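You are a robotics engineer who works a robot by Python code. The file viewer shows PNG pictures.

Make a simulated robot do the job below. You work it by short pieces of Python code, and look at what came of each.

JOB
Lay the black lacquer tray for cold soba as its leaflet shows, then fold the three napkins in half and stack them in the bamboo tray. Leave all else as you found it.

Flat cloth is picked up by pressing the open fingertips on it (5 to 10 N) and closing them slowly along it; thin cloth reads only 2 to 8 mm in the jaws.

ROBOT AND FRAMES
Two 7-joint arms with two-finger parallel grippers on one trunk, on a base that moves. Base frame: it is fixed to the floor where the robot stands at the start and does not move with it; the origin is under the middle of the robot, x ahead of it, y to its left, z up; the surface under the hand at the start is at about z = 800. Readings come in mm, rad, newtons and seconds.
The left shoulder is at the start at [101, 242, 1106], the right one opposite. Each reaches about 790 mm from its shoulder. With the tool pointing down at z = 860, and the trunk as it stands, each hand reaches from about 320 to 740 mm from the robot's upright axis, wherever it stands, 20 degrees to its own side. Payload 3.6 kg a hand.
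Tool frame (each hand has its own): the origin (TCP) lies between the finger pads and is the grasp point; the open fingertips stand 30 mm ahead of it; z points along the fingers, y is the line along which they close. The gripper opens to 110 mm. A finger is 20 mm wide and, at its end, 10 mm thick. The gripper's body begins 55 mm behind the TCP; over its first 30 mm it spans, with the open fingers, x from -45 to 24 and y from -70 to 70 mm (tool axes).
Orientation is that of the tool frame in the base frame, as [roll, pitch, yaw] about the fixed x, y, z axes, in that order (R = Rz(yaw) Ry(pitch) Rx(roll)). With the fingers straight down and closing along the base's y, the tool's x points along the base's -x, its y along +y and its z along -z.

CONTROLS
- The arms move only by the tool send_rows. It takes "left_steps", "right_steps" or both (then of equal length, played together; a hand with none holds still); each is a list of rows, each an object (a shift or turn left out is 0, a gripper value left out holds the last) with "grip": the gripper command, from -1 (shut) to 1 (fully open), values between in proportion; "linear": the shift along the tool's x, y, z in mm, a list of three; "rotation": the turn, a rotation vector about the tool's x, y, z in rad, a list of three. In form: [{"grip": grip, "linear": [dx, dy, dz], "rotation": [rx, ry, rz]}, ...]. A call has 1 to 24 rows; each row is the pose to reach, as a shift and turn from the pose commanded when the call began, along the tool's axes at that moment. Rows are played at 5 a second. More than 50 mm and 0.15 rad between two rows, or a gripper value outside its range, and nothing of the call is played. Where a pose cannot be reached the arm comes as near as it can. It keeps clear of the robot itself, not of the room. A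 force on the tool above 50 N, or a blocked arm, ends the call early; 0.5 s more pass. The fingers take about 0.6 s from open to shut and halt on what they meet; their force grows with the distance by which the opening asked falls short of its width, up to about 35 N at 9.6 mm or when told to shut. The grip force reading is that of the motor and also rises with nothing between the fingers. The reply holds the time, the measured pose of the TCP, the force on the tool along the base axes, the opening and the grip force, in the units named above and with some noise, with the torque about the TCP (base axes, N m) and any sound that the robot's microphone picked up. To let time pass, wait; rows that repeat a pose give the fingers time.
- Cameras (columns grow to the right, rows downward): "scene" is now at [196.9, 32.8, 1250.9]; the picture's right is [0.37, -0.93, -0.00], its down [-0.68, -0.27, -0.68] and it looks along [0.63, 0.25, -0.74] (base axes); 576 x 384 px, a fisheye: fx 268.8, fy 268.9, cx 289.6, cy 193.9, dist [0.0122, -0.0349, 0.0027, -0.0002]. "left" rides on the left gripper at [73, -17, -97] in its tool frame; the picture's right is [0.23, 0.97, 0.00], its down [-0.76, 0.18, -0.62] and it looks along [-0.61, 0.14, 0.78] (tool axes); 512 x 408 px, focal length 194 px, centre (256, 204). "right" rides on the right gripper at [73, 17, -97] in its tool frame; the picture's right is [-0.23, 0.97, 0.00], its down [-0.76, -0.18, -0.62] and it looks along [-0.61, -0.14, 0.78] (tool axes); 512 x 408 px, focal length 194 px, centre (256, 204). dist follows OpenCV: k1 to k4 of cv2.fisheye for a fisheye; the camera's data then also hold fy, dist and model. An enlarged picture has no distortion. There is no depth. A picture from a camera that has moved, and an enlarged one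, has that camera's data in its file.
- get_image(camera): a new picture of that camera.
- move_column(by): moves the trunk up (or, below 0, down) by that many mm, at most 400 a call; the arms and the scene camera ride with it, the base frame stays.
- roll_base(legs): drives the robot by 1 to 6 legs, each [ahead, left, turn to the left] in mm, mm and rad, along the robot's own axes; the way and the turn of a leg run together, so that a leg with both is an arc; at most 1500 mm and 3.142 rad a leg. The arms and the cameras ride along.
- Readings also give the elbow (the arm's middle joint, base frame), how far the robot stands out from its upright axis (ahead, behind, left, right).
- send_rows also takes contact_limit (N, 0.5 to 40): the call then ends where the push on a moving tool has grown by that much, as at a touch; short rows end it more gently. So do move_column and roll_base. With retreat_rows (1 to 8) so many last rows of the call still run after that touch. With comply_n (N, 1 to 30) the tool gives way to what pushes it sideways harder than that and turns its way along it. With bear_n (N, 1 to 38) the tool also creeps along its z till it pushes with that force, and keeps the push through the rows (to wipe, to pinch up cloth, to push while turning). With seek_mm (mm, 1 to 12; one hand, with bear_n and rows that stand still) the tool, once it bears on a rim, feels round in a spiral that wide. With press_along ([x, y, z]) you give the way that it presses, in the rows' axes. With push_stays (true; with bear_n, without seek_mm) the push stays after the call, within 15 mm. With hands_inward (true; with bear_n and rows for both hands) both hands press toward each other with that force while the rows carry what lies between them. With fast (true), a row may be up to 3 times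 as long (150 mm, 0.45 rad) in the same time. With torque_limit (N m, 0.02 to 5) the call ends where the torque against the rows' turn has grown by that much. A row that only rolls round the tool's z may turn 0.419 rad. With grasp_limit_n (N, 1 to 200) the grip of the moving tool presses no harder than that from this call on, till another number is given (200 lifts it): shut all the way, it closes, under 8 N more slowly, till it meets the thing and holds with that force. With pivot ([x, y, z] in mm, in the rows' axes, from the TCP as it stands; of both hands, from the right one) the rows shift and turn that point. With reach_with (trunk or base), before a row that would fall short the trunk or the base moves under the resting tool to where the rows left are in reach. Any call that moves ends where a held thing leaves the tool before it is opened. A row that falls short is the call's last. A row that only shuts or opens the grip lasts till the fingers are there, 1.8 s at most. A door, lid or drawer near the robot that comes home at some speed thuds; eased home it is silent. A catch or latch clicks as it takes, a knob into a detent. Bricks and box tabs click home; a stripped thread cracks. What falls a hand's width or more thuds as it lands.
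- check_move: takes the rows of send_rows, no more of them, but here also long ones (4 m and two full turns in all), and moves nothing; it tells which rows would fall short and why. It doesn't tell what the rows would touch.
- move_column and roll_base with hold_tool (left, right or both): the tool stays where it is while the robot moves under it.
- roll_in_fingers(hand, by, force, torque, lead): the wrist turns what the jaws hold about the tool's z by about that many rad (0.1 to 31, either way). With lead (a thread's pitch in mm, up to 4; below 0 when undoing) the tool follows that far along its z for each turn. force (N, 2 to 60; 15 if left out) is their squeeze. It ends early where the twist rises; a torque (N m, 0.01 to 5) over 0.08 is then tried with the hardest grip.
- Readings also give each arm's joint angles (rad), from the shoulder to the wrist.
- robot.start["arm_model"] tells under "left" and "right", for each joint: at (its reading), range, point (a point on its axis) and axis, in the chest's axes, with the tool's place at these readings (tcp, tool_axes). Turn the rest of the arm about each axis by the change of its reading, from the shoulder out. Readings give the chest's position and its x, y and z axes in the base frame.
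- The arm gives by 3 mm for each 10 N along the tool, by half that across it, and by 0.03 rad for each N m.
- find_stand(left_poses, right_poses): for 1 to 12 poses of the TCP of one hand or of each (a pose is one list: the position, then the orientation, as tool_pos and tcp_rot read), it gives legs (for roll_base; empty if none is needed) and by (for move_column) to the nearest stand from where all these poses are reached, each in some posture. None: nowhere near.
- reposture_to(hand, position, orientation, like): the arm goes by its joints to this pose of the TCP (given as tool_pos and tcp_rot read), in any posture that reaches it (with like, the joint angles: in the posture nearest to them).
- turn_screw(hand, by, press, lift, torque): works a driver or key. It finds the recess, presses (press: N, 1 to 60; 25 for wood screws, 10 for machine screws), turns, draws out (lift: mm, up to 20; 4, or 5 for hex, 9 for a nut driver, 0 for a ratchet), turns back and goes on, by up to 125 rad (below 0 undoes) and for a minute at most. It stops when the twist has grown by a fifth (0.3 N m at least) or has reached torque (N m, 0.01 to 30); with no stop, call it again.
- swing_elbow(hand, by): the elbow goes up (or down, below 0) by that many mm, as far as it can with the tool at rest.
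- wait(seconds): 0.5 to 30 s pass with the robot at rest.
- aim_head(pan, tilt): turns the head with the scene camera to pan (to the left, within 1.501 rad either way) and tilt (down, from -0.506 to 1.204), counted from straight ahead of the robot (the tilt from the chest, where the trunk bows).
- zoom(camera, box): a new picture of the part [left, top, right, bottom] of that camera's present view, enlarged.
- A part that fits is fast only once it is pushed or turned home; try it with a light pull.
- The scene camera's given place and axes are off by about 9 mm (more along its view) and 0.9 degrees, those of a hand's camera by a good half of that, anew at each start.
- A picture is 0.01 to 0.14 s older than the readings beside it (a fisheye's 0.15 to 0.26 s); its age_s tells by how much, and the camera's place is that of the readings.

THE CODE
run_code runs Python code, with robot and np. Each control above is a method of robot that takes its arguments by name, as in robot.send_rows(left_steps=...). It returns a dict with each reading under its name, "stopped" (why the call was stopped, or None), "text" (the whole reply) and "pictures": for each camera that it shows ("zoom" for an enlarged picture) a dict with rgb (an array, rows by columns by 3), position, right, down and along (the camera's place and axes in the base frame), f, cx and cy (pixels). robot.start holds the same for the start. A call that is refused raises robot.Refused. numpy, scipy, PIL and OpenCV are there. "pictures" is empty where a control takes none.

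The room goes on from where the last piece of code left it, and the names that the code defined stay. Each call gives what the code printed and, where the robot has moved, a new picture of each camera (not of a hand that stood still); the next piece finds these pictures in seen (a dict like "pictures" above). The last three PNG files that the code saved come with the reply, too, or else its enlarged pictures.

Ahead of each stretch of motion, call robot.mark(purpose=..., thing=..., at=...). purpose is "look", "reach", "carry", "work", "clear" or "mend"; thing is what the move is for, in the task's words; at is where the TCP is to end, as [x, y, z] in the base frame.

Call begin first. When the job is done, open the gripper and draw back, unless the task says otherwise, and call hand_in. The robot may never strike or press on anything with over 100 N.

Request:
begin()

```text
The code runs in /workdir/runs/start0.
t: 0.0
left_tool_pos: [268.5, 552.7, 1055.0]
left_tcp_rot: [-3.134, 0.0, -3.138]
left_force: [0.0, 0.0, 0.0]
left_torque: [0.0, 0.0, 0.0]
left_gripper_width: 110.0
left_grip_force: 0.0
left_joint angles: [2.121, 0.079, 1.307, 1.969, 0.496, 2.039, 0.354]
left_elbow: [391.0, 294.2, 1211.0]
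right_tool_pos: [522.0, -74.3, 1073.5]
right_tcp_rot: [-3.133, -0.005, -3.138]
right_force: [0.0, 0.0, 0.0]
right_torque: [0.0, 0.0, 0.0]
right_gripper_width: 110.0
right_grip_force: 0.1
right_joint angles: [2.238, 0.347, -1.686, 1.489, 2.656, -2.03, 1.808]
right_elbow: [375.9, -320.9, 1232.0]
trunk travel left (down, up): [-223.0, 540.0]
robot x, y, heading: [0.7, -0.0, 0.001]
stands out: [580.0, 270.0, 620.0, 390.0]
chest position: [81.7, 0.1, 1109.6]
chest axes: [[0.9742, 0.0, -0.2257], [0.0, 1.0, -0.0001], [0.2257, 0.0001, 0.9742]]
head pan, tilt: [0.38, 0.827]
at 0 s; pictures: scene, right, left
```

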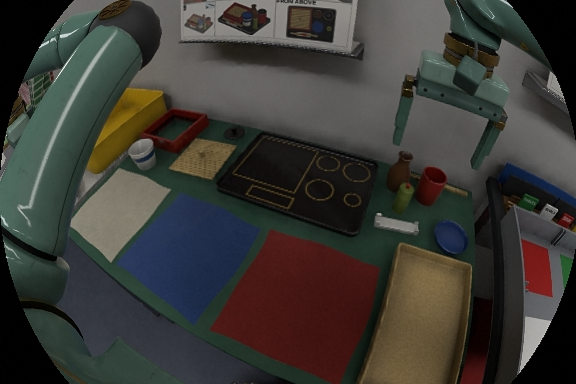

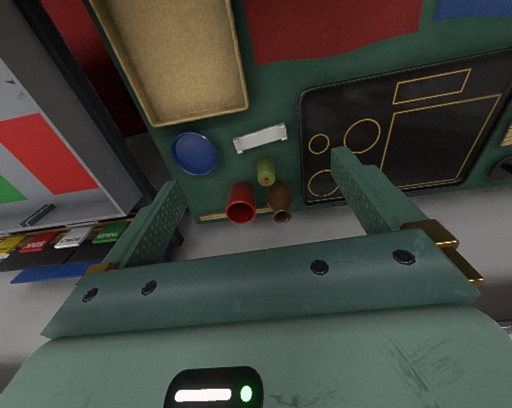

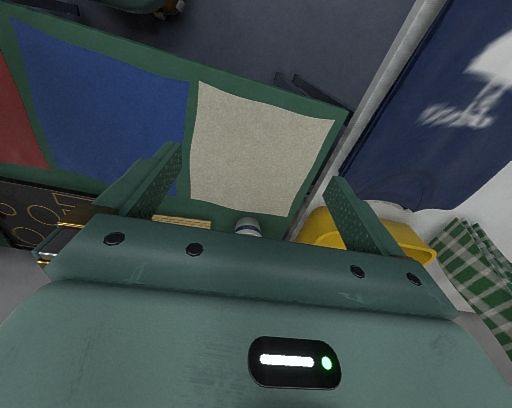

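```python
from PIL import Image
import cv2, json
print(robot.start.keys())
for k,v in robot.start['pictures'].items():
    print(k,{a:b for a,b in v.items() if a!='rgb'})
print(robot.start['arm_model'])
def Z(cam,box,name):
    r=robot.zoom(camera=cam,box=box)
    p=r['pictures']['zoom']
    Image.fromarray(p['rgb']).save(name+'.png')
    return p
z1=Z('scene',[170,0,370,70],'z1')
print({a:b for a,b in z1.items() if a!='rgb'}, z1['rgb'].shape)
z2=Z('scene',[100,90,280,210],'z2')
z3=Z('scene',[330,135,510,265],'z3')
```

```text
dict_keys(['stopped', 'text', 't', 'left_tool_pos', 'left_tcp_rot', 'left_force', 'left_torque', 'left_gripper_width', 'left_grip_force', 'left_joint angles', 'left_elbow', 'right_tool_pos', 'right_tcp_rot', 'right_force', 'right_torque', 'right_gripper_width', 'right_grip_force', 'right_joint angles', 'right_elbow', 'trunk travel left (down, up)', 'robot x, y, heading', 'stands out', 'chest position', 'chest axes', 'head pan, tilt', 'pictures', 'arm_model'])
scene {'position': array([ 196.9,   32.8, 1250.9]), 'right': array([ 3.711e-01, -9.286e-01, -1.000e-04]), 'down': array([-0.6839, -0.2732, -0.6764]), 'along': array([ 0.6281,  0.2511, -0.7365]), 'f': 268.8, 'cx': 289.6, 'cy': 193.9, 'fy': 268.9, 'dist': array([ 0.0122, -0.0349,  0.0027, -0.0002]), 'model': 'fisheye', 'age_s': 0.221}
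right {'position': array([ 448.4,  -56.1, 1170.6]), 'right': array([ 0.2241,  0.9746, -0.008 ]), 'down': array([ 0.7661, -0.1711,  0.6196]), 'along': array([ 0.6025, -0.1449, -0.7848]), 'f': 194.3, 'cx': 256.0, 'cy': 204.0, 'age_s': 0.041}
left {'position': array([ 195.4,  536.5, 1151.5]), 'right': array([-0.2315,  0.9729, -0.0048]), 'down': array([0.7616, 0.1843, 0.6213]), 'along': array([ 0.6053,  0.1402, -0.7835]), 'f': 194.3, 'cx': 256.0, 'cy': 204.0, 'age_s': 0.026}
{'left': {'at': [2.12075, 0.07889, 1.30778, 1.9696, 0.4955, 2.03942, 0.355], 'range': [[-1.15192, 2.96706], [-0.40143, 2.56563], [-2.56563, 2.56563], [0.03491, 2.51327], [-2.86234, 2.86234], [-2.86234, 2.86234], [-3.00197, 3.00197]], 'point': [[19.3, 173.5, 0.2], [19.3, 241.6, 0.2], [98.8, 248.9, 49.0], [278.5, 294.2, 168.2], [251.6, 386.2, 181.0], [150.7, 553.9, 174.2], [163.1, 553.5, 120.6]], 'axis': [[0.0, -1.0, -0.0001], [-0.5231, -0.0001, 0.8523], [-0.8496, -0.0788, -0.5215], [-0.4876, -0.2593, 0.8336], [0.515, -0.8565, 0.0349], [-0.4041, -0.8097, 0.4255], [-0.2261, 0.007, 0.9741]], 'slides': [False, False, False, False, False, False, False], 'tcp': [193.6, 552.6, -10.9], 'tool_axes': [[-0.9741, -0.0043, -0.226], [-0.0026, 1.0, -0.0078], [0.2261, -0.007, -0.9741]]}, 'right': {'at': [2.23734, 0.34715, -1.68599, 1.48877, 2.65691, -2.03017, 1.80746], 'range': [[-1.15192, 2.96706], [-0.40143, 2.56563], [-2.56563, 2.56563], [0.03491, 2.51327], [-2.86234, 2.86234], [-2.86234, 2.86234], [-3.00197, 3.00197]], 'point': [[19.3, -173.8, 0.1], [19.3, -241.8, 0.1], [88.4, -273.7, 54.6], [259.5, -320.8, 185.1], [316.7, -249.7, 217.1], [394.3, -72.8, 249.6], [406.4, -73.3, 196.0]], 'axis': [[0.0, -1.0, -0.0001], [0.6188, 0.0001, -0.7855], [0.7387, -0.3403, 0.5818], [-0.584, 0.1079, 0.8045], [0.396, 0.9031, 0.1663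], [0.9314, 0.2013, -0.3032], [0.2214, -0.0086, -0.9752]], 'slides': [False, False, False, False, False, False, False], 'tcp': [436.3, -74.5, 64.4], 'tool_axes': [[-0.9752, -0.003, -0.2214], [-0.001, 1.0, -0.0091], [0.2214, -0.0086, -0.9752]]}}
{'position': array([ 196.9,   32.8, 1250.9]), 'right': array([ 3.711e-01, -9.286e-01, -1.000e-04]), 'down': array([-0.6839, -0.2732, -0.6764]), 'along': array([ 0.6281,  0.2511, -0.7365]), 'f': 583.8, 'cx': 352.4, 'cy': 718.4, 'age_s': 0.221} (576, 576, 3)
at 0 s; pictures: z1.png, z2.png, z3.png
```

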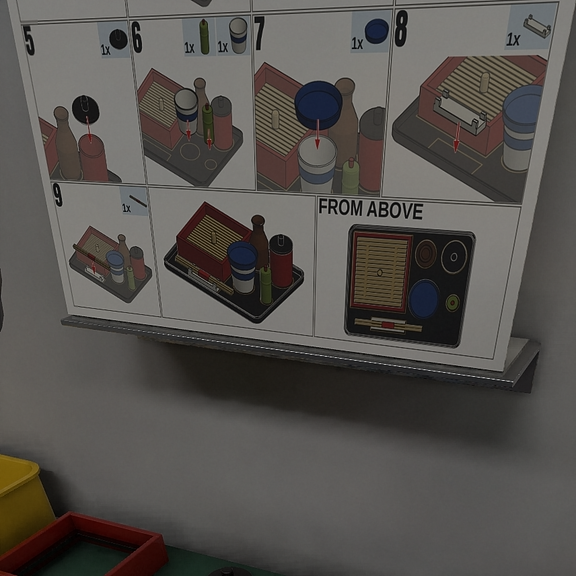

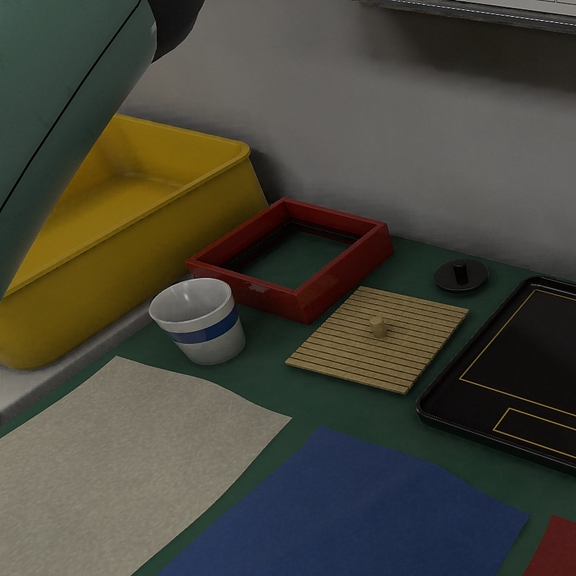

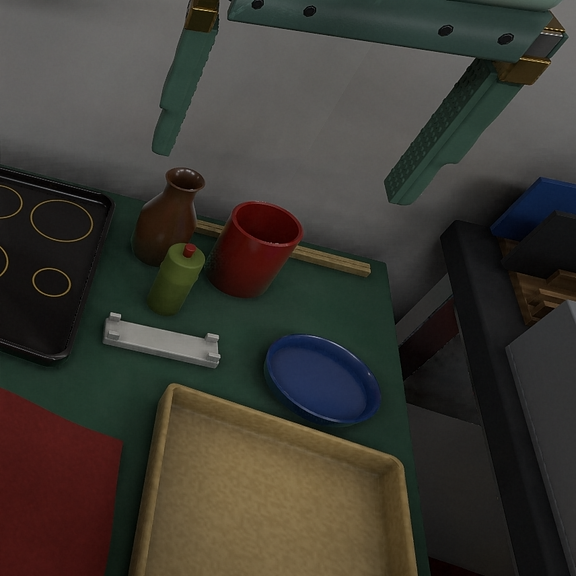

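```python
import pickle
P={}
def Z(cam,box,name,save=True):
    r=robot.zoom(camera=cam,box=box)
    p=r['pictures']['zoom']
    P[name]=p
    if save: Image.fromarray(p['rgb']).save(name+'.png')
    return p
P['z1']=z1;P['z2']=z2;P['z3']=z3
for k,v in robot.start['pictures'].items(): P['start_'+k]=v
for nm,box in dict(a_frame=[120,90,220,190],a_mat=[160,105,260,205],a_trayL=[205,120,305,220],a_trayR=[290,140,390,240],a_bott=[365,135,465,235],a_dish=[390,180,490,280],a_napW=[50,150,190,290],a_napB=[110,180,270,340],a_napR=[200,200,384,384],a_bam=[330,224,490,384],a_tray=[205,100,395,290]).items():
    Z('scene',box,nm,save=False)
for nm,box in dict(r_all=[160,90,360,260],r_bott=[205,135,305,235],r_dish=[160,100,260,200],r_rest=[220,105,300,185],r_tray=[290,30,512,230],r_bam=[70,0,270,150]).items():
    Z('right',box,nm,save=False)
for nm,box in dict(l_nap=[170,60,350,240],l_napB=[0,0,220,220],l_cup=[140,170,290,260]).items():
    Z('left',box,nm,save=False)
robot.mark(purpose="look",thing="leaflet",at=[522,-74,1073])
r=robot.aim_head(pan=0.42,tilt=0.15)
print(r['text'])
```

```text
t: 1.4
left_tool_pos: [268.5, 552.5, 1055.1]
left_tcp_rot: [-3.134, -0.002, -3.138]
left_force: [-0.2, -0.1, -0.2]
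left_torque: [0.01, -0.03, 0.01]
left_gripper_width: 110.0
left_grip_force: 0.1
left_joint angles: [2.121, 0.079, 1.307, 1.97, 0.494, 2.04, 0.354]
left_elbow: [391.0, 294.2, 1211.0]
right_tool_pos: [521.7, -74.5, 1073.9]
right_tcp_rot: [-3.133, -0.005, -3.138]
right_force: [0.0, 0.0, 0.0]
right_torque: [0.0, 0.0, 0.0]
right_gripper_width: 110.0
right_grip_force: 0.0
right_joint angles: [2.239, 0.347, -1.686, 1.489, 2.66, -2.032, 1.808]
right_elbow: [375.9, -320.9, 1232.0]
trunk travel left (down, up): [-223.0, 540.0]
robot x, y, heading: [0.7, -0.0, 0.001]
stands out: [580.0, 270.0, 620.0, 390.0]
chest position: [81.7, 0.1, 1109.6]
chest axes: [[0.9742, 0.0, -0.2257], [0.0, 1.0, -0.0001], [0.2257, 0.0001, 0.9742]]
head pan, tilt: [0.421, 0.15]
at 1 s; pictures: scene, 022_zoom.png, 023_zoom.png, 024_zoom.png
```

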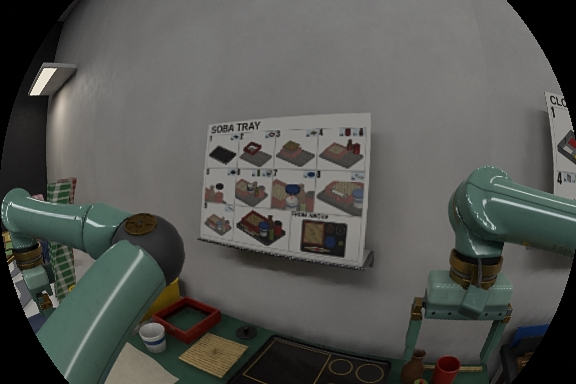

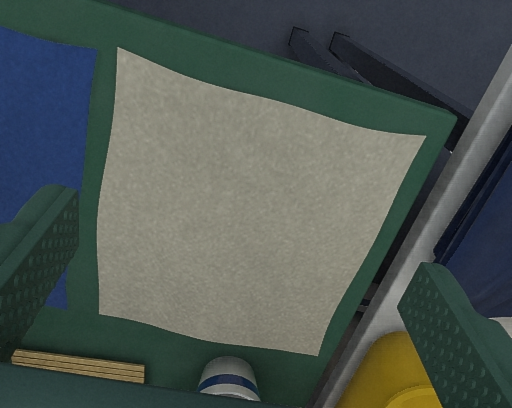

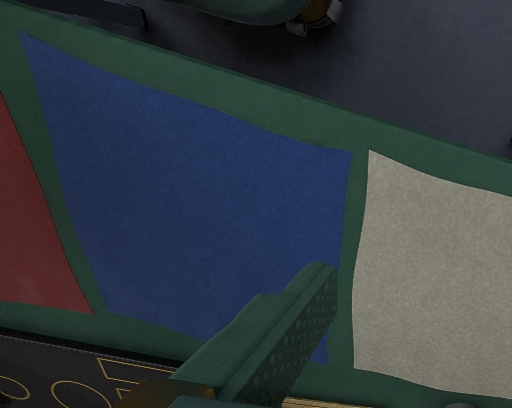

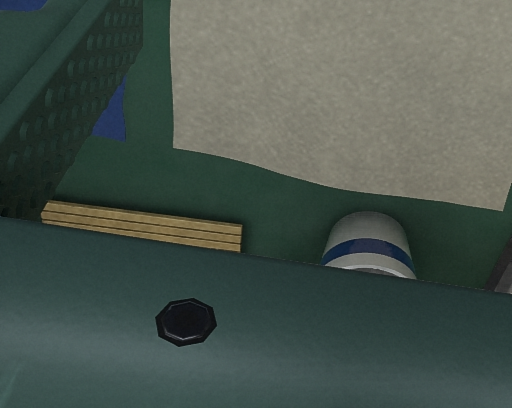

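```python
def ZB(cam,box,name,gain=1.4,sc=1.5):
    p=Z(cam,box,name,save=False)
    im=np.clip(p['rgb'].astype(float)*gain,0,255).astype(np.uint8)
    im=cv2.resize(im,None,fx=sc,fy=sc,interpolation=cv2.INTER_CUBIC)
    Image.fromarray(im).save(name+'.png')
    return p
_=ZB('scene',[195,105,380,275],'lf_all')
_=ZB('scene',[200,120,290,210],'lf_a')
_=ZB('scene',[275,115,375,215],'lf_b')
```

```text
at 1 s; pictures: lf_all.png, lf_a.png, lf_b.png
```

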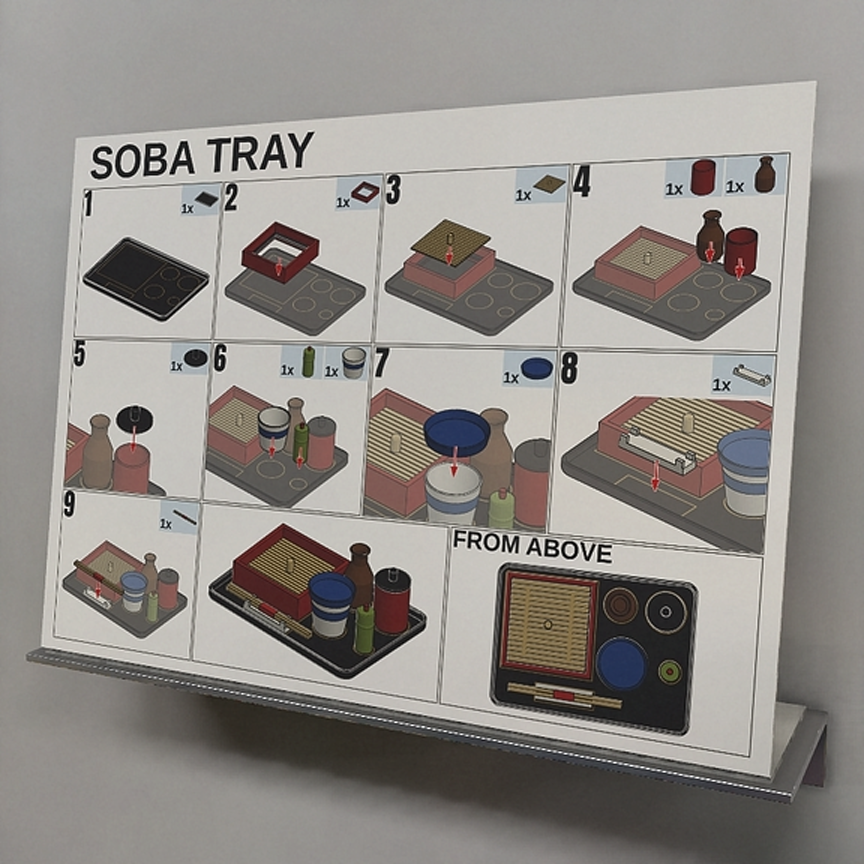

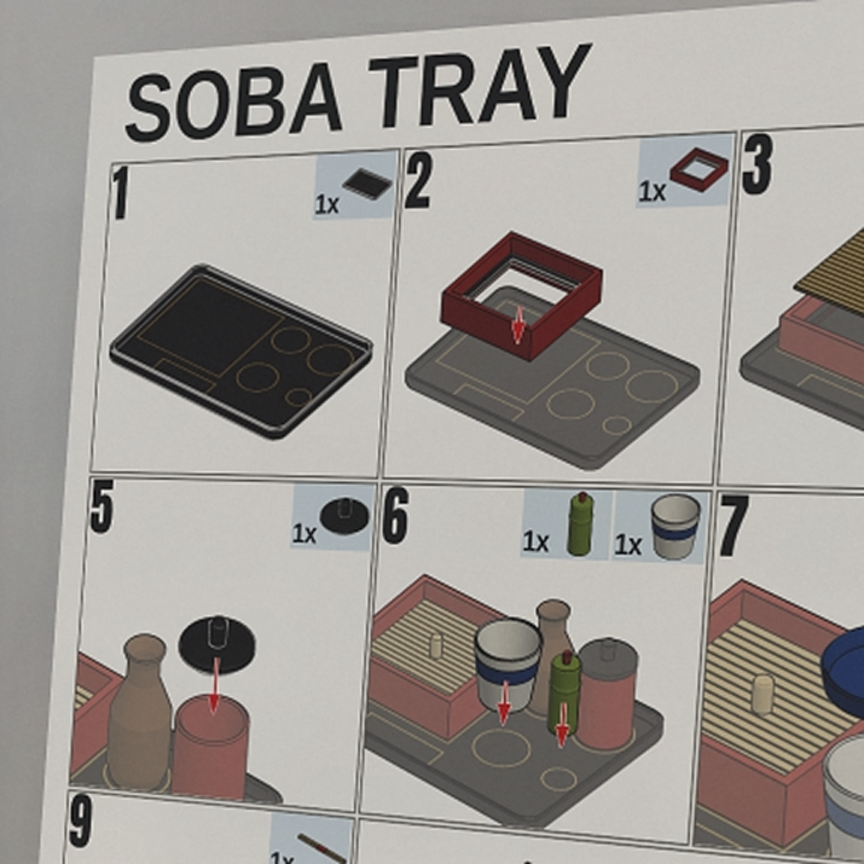

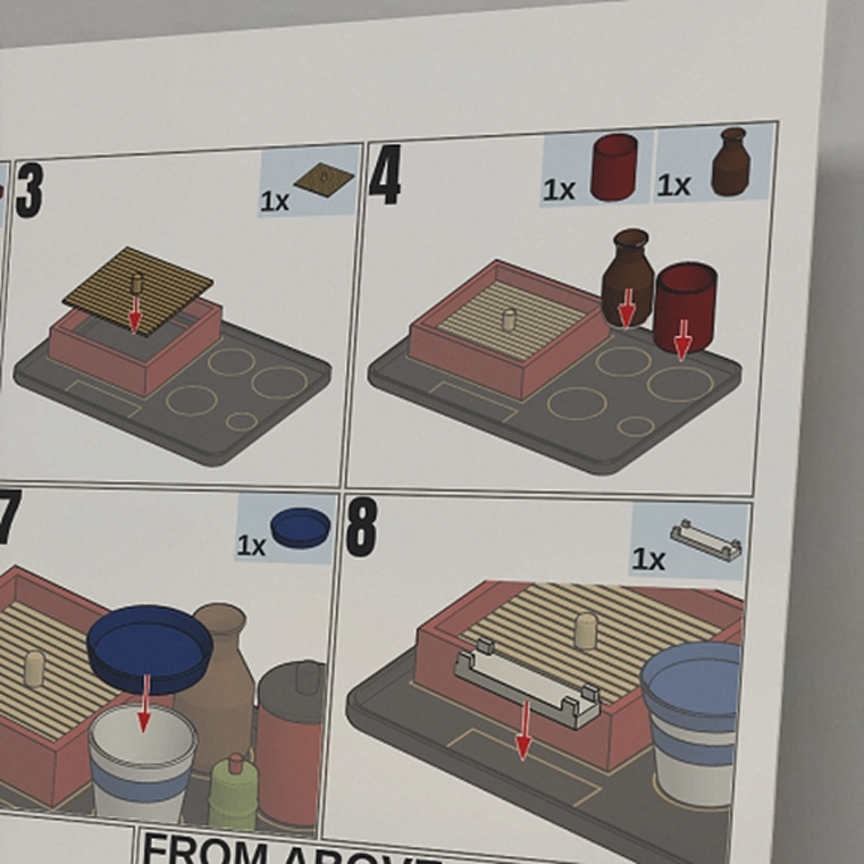

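```python
_=ZB('scene',[198,170,288,260],'lf_c')
_=ZB('scene',[285,195,365,265],'lf_d')
_=ZB('scene',[310,160,374,224],'lf_e')
```

```text
at 1 s; pictures: lf_c.png, lf_d.png, lf_e.png
```

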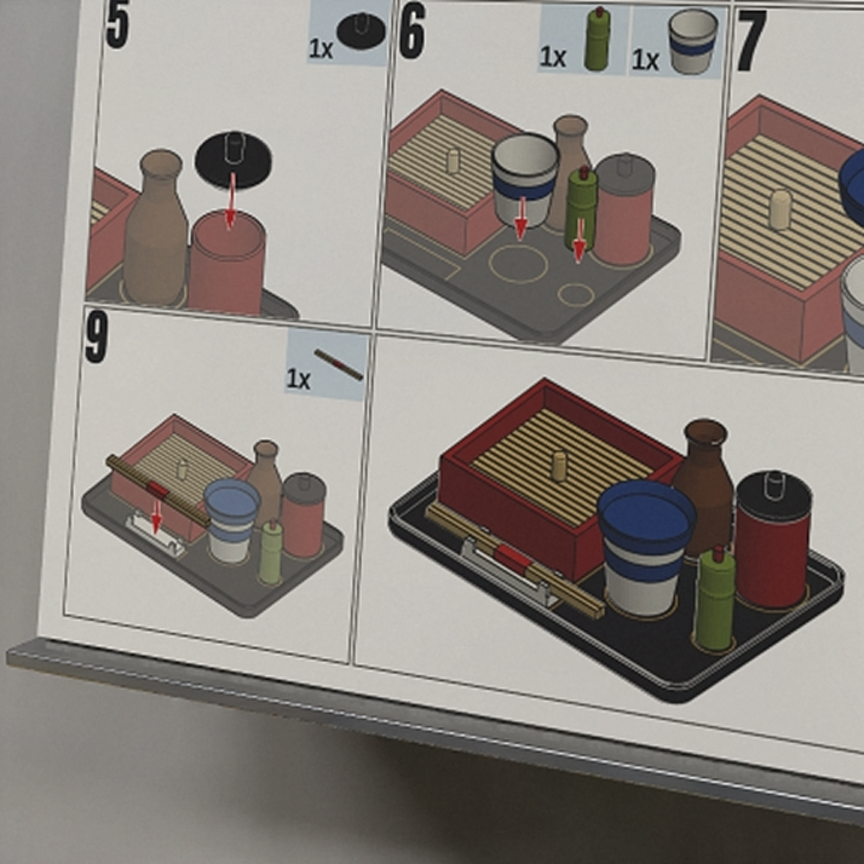

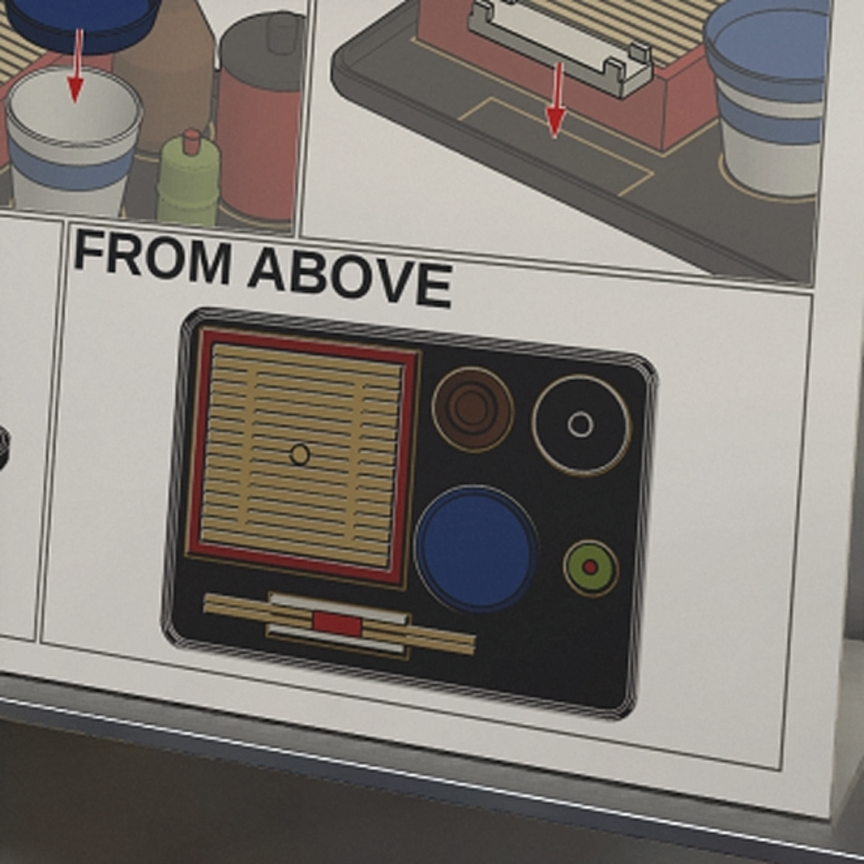

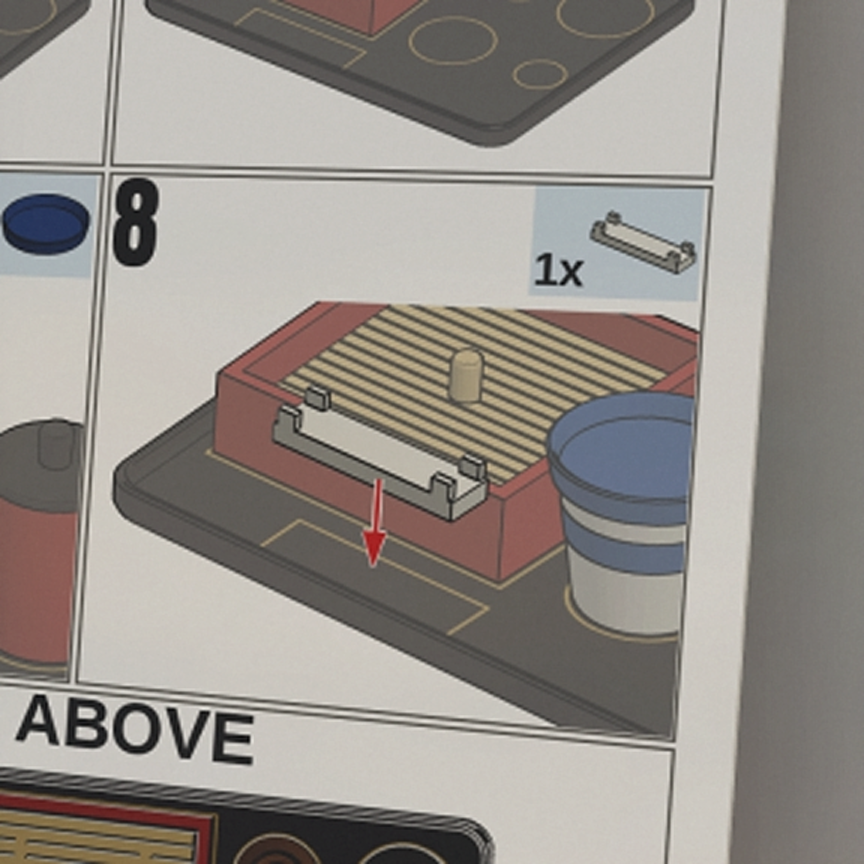

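```python
from scipy.spatial.transform import Rotation as Rot
def camR(p):
    M=np.array([p['right'],p['down'],p['along']],float)
    u,s,vt=np.linalg.svd(M); return u@vt
def proj(p,X):
    X=np.asarray(X,float); c=(X-np.asarray(p['position']))@camR(p).T
    x,y,z=c[...,0],c[...,1],c[...,2]
    if p.get('model')=='fisheye':
        r=np.hypot(x,y)+1e-12; th=np.arctan2(r,z); k=p['dist']
        td=th*(1+k[0]*th**2+k[1]*th**4+k[2]*th**6+k[3]*th**8)
        return np.stack([p['f']*td*x/r+p['cx'],p.get('fy',p['f'])*td*y/r+p['cy']],-1)
    z=np.where(z>1,z,1e-3)
    return np.stack([p['f']*x/z+p['cx'],p.get('fy',p['f'])*y/z+p['cy']],-1)
def ray(p,uv):
    u,v=uv; x=(u-p['cx'])/p['f']; y=(v-p['cy'])/p.get('fy',p['f'])
    if p.get('model')=='fisheye':
        td=np.hypot(x,y); th=td; k=p['dist']
        for _ in range(30): th=td/(1+k[0]*th**2+k[1]*th**4+k[2]*th**6+k[3]*th**8)
        d=np.array([np.sin(th)*x/td,np.sin(th)*y/td,np.cos(th)])
    else: d=np.array([x,y,1.])
    d=d@camR(p); return d/np.linalg.norm(d)
def onz(p,uv,z):
    d=ray(p,uv); o=np.asarray(p['position'],float); return o+d*(z-o[2])/d[2]
def tri(obs):
    A=np.zeros((3,3));b=np.zeros(3)
    for p,uv in obs:
        d=ray(p,uv);M=np.eye(3)-np.outer(d,d);A+=M;b+=M@np.asarray(p['position'])
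    X=np.linalg.solve(A,b)
    return X,[round(float(np.linalg.norm(np.cross(X-p['position'],ray(p,uv)))),1) for p,uv in obs]
def ortho(ps,z,xr,yr,s=1.0,grid=50,gain=1.3,name=None):
    # image up = +x, image left = +y
    xs=np.arange(xr[1],xr[0],-1/s); ys=np.arange(yr[1],yr[0],-1/s)
    Y,X=np.meshgrid(ys,xs); W=np.stack([X,Y,np.full_like(X,z)],-1)
    out=np.zeros(X.shape+(3,),np.uint8)
    for p in (ps if isinstance(ps,list) else [ps]):
        uv=(proj(p,W)-0.5).astype(np.float32); h,w=p['rgb'].shape[:2]
        im=cv2.remap(p['rgb'],uv[...,0],uv[...,1],cv2.INTER_CUBIC)
        m=(uv[...,0]>0)&(uv[...,0]<w-1)&(uv[...,1]>0)&(uv[...,1]<h-1)
        out[m]=im[m]
    out=np.clip(255*(out/255.)**(1/gain),0,255).astype(np.uint8)
    if grid:
        o2=out.copy()
        for x in range(int(np.ceil(xr[0]/grid)*grid),int(xr[1]),grid):
            r=int(round((xr[1]-x)*s)); cv2.line(o2,(0,r),(out.shape[1],r),(255,255,255),1)
        for y in range(int(np.ceil(yr[0]/grid)*grid),int(yr[1]),grid):
            c=int(round((yr[1]-y)*s)); cv2.line(o2,(c,0),(c,out.shape[0]),(255,255,255),1)
        out=cv2.addWeighted(out,0.75,o2,0.25,0)
        for x in range(int(np.ceil(xr[0]/grid)*grid),int(xr[1]),grid):
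            cv2.putText(out,str(x),(2,int((xr[1]-x)*s)-2),0,0.4,(255,255,0),1)
        for y in range(int(np.ceil(yr[0]/grid)*grid),int(yr[1]),grid):
            cv2.putText(out,str(y),(int((yr[1]-y)*s)+2,12),0,0.4,(255,255,0),1)
    if name: Image.fromarray(out).save(name+'.png')
    return out
for nm,box in dict(b_frame=[130,280,234,384],b_mat=[170,284,270,384],b_bott=[385,284,485,384],b_tray=[270,284,400,384]).items():
    Z('scene',box,nm,save=False)
P['b_scene']=seen['scene']
_=ortho([P[k] for k in ['start_scene','a_napW','a_napB','a_napR','a_bam','a_tray','a_frame','a_mat','a_trayL','a_trayR','a_bott','a_dish']],800,(100,850),(-350,850),s=1.0,name='o_scene')
_=ortho([P[k] for k in ['start_right','r_all','r_tray','r_bam']],800,(100,850),(-350,850),s=1.0,name='o_right')
_=ortho([P[k] for k in ['start_left','l_nap','l_napB']],800,(100,850),(-350,850),s=1.0,name='o_left')
```

```text
at 1 s; pictures: o_scene.png, o_right.png, o_left.png
```

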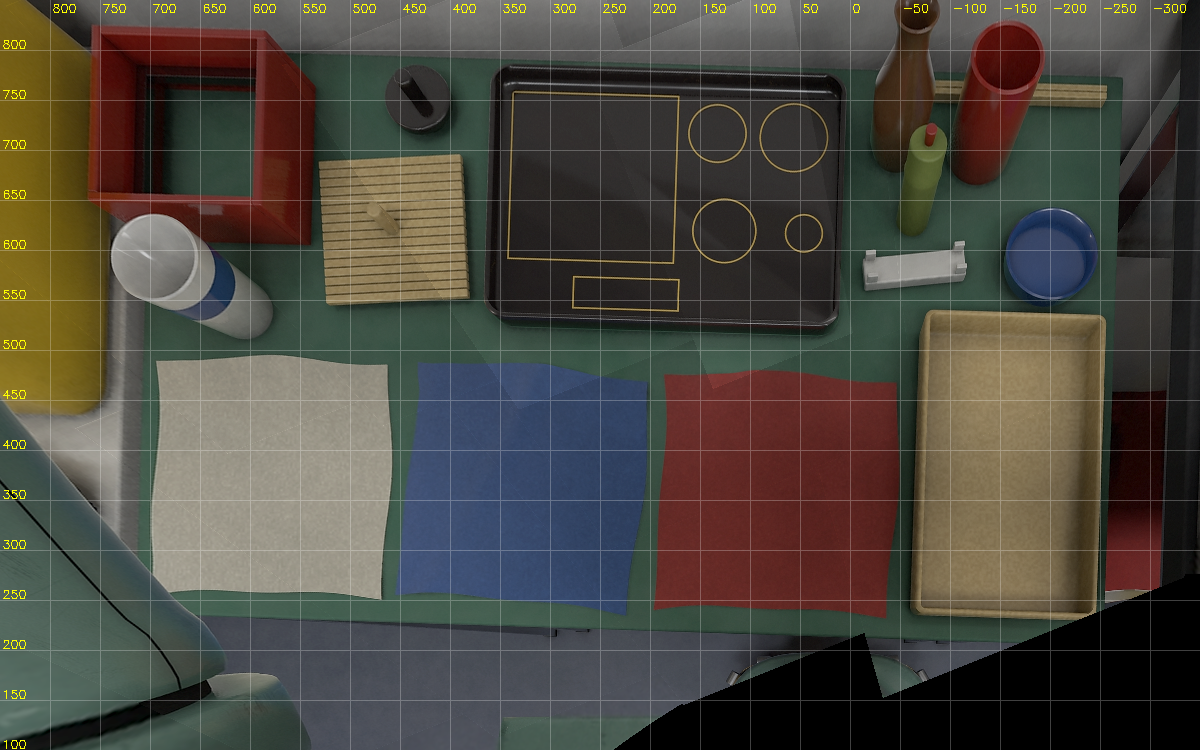

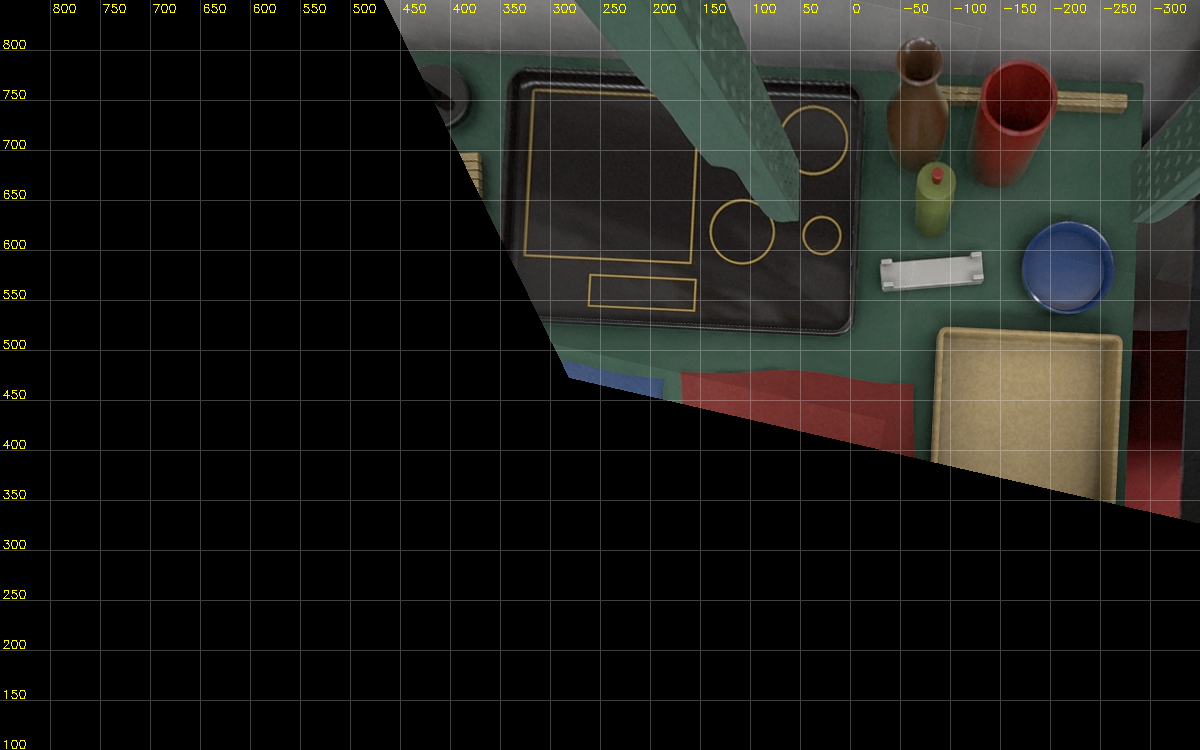

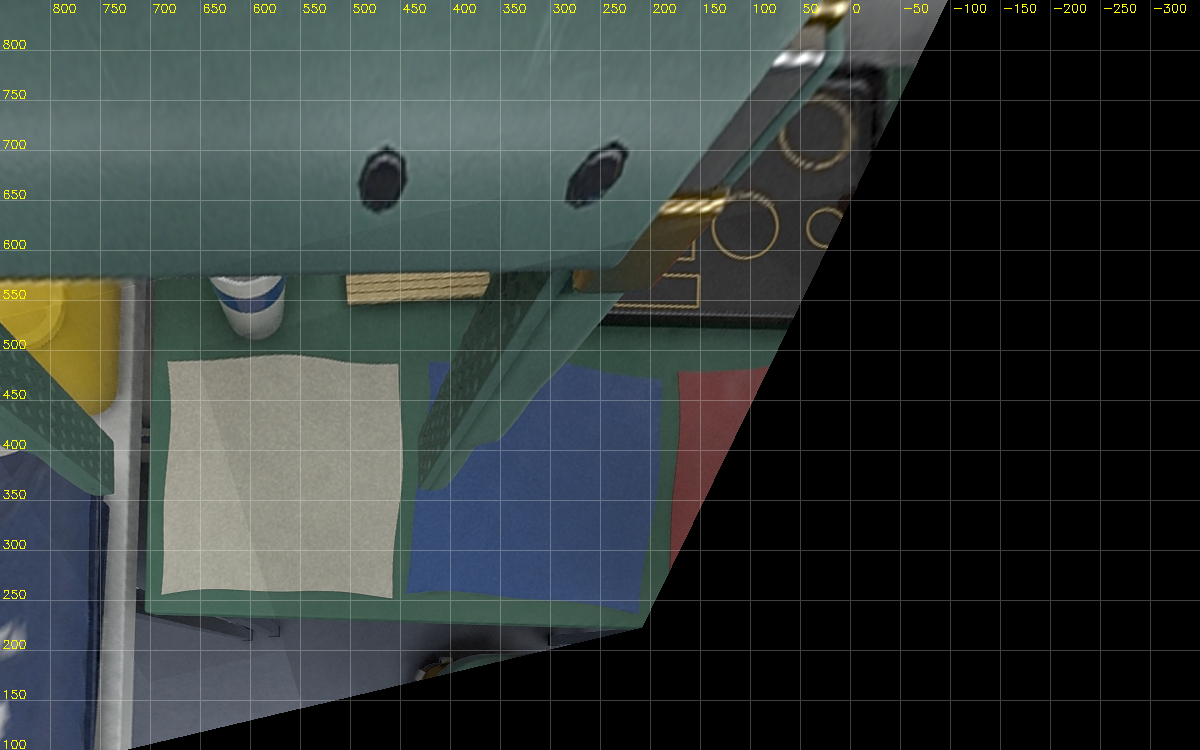

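```python
def Rrpy(r): return Rot.from_euler('xyz',r).as_matrix()
def state(): 
    return robot.get_image(camera='scene')
S=state(); print(S.keys())
def toolpose(S,h): return np.array(S[h+'_tool_pos'],float),Rrpy(S[h+'_tcp_rot'])
def show(ims,name,gain=1.4,sc=1,cols=2):
    ims=[cv2.resize(np.clip(255*((i['rgb'] if isinstance(i,dict) else i)/255.)**(1/gain),0,255).astype(np.uint8),None,fx=sc,fy=sc,interpolation=cv2.INTER_CUBIC) for i in ims]
    h=max(i.shape[0] for i in ims);w=max(i.shape[1] for i in ims)
    rows=(len(ims)+cols-1)//cols
    out=np.zeros((h*rows,w*min(cols,len(ims)),3),np.uint8)
    for k,i in enumerate(ims): out[(k//cols)*h:(k//cols)*h+i.shape[0],(k%cols)*w:(k%cols)*w+i.shape[1]]=i
    Image.fromarray(out).save(name+'.png')
a=Z('left',[90,125,215,225],'lf1',False);b=Z('left',[305,165,430,265],'lf2',False)
c=Z('right',[90,170,215,270],'rf1',False);d=Z('right',[310,135,435,235],'rf2',False)
show([a,b,c,d],'fing',gain=1.8,sc=1.5)
print([(x['f'],x['cx'],x['cy'],x['rgb'].shape) for x in (a,b,c,d)])
```

```text
dict_keys(['stopped', 'text', 'taken', 'pictures'])
[(792.6, 678.3, 322.3, (408, 512, 3)), (792.6, -198.9, 159.1, (408, 512, 3)), (792.6, 678.3, 138.7, (408, 512, 3)), (792.6, -219.3, 281.5, (408, 512, 3))]
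at 1 s; pictures: fing.png
```

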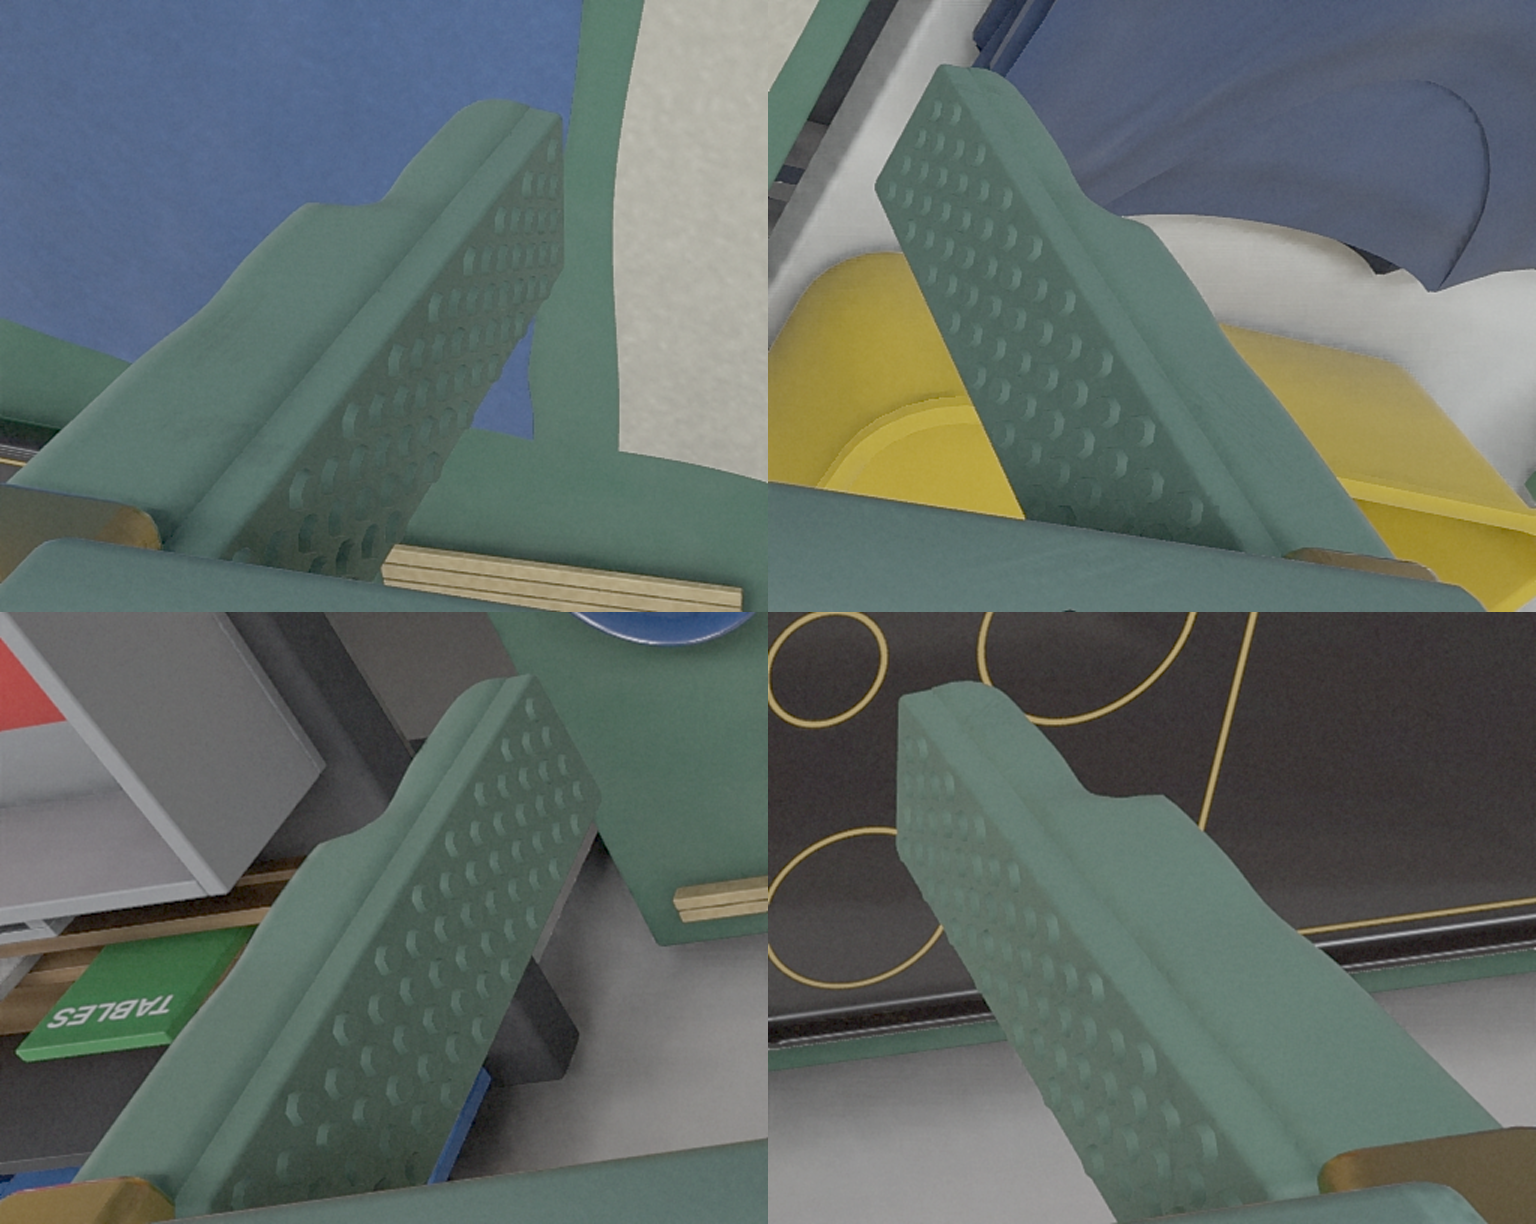

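```python
S0=robot.start
NOM={}
for h in ('left','right'):
    t,R=toolpose(S0,h); p=S0['pictures'][h]
    NOM[h]=(R.T@(p['position']-t), camR(p)@R)
    print(h,NOM[h])
FO={'left':[(a,[10,-55,30],(562,115)),(a,[-10,-55,30],(563,268)),(b,[10,55,30],(173,66)),(b,[-10,55,30],(108,187))],
    'right':[(c,[10,-55,30],(531,63)),(c,[-10,-55,30],(601,188)),(d,[10,55,30],(131,85)),(d,[-10,55,30],(129,236))]}
for h in FO:
    o,M=NOM[h]
    for p,X,uv in FO[h]:
        q=M@(np.array(X)-o); print(h,X,np.round((p['f']*q[:2]/q[2]+[p['cx'],p['cy']])*1.5),uv, 'mm/px',round(q[2]/p['f']/1.5,3))
show([P['a_frame'],P['a_mat'],P['b_frame'],P['b_mat']],'v1',sc=1.3)
show([P['a_bott'],P['a_dish'],P['r_bott'],P['r_dish']],'v2',sc=1.3)
```

```text
left (array([ 73.15772911, -16.66949769, -96.37621345]), array([[ 0.22800147,  0.97365731, -0.00260251],
       [-0.76223888,  0.17682923, -0.62267432],
       [-0.6058112 ,  0.1439544 ,  0.78247678]]))
right (array([ 74.01871766,  17.63245289, -96.8862015 ]), array([[-0.22760896,  0.97375139, -0.00154521],
       [-0.76231023, -0.17917266, -0.62191661],
       [-0.60586902, -0.14037587,  0.78308195]]))
left [10, -55, 30] [547. 146.] (562, 115) mm/px 0.111
left [-10, -55, 30] [549. 301.] (563, 268) mm/px 0.121
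left [10, 55, 30] [145.  95.] (173, 66) mm/px 0.124
left [-10, 55, 30] [ 78. 219.] (108, 187) mm/px 0.134
right [10, -55, 30] [566.  71.] (531, 63) mm/px 0.125
right [-10, -55, 30] [634. 194.] (601, 188) mm/px 0.135
right [10, 55, 30] [125.  93.] (131, 85) mm/px 0.112
right [-10, 55, 30] [125. 246.] (129, 236) mm/px 0.122
at 1 s; pictures: v1.png, v2.png
```

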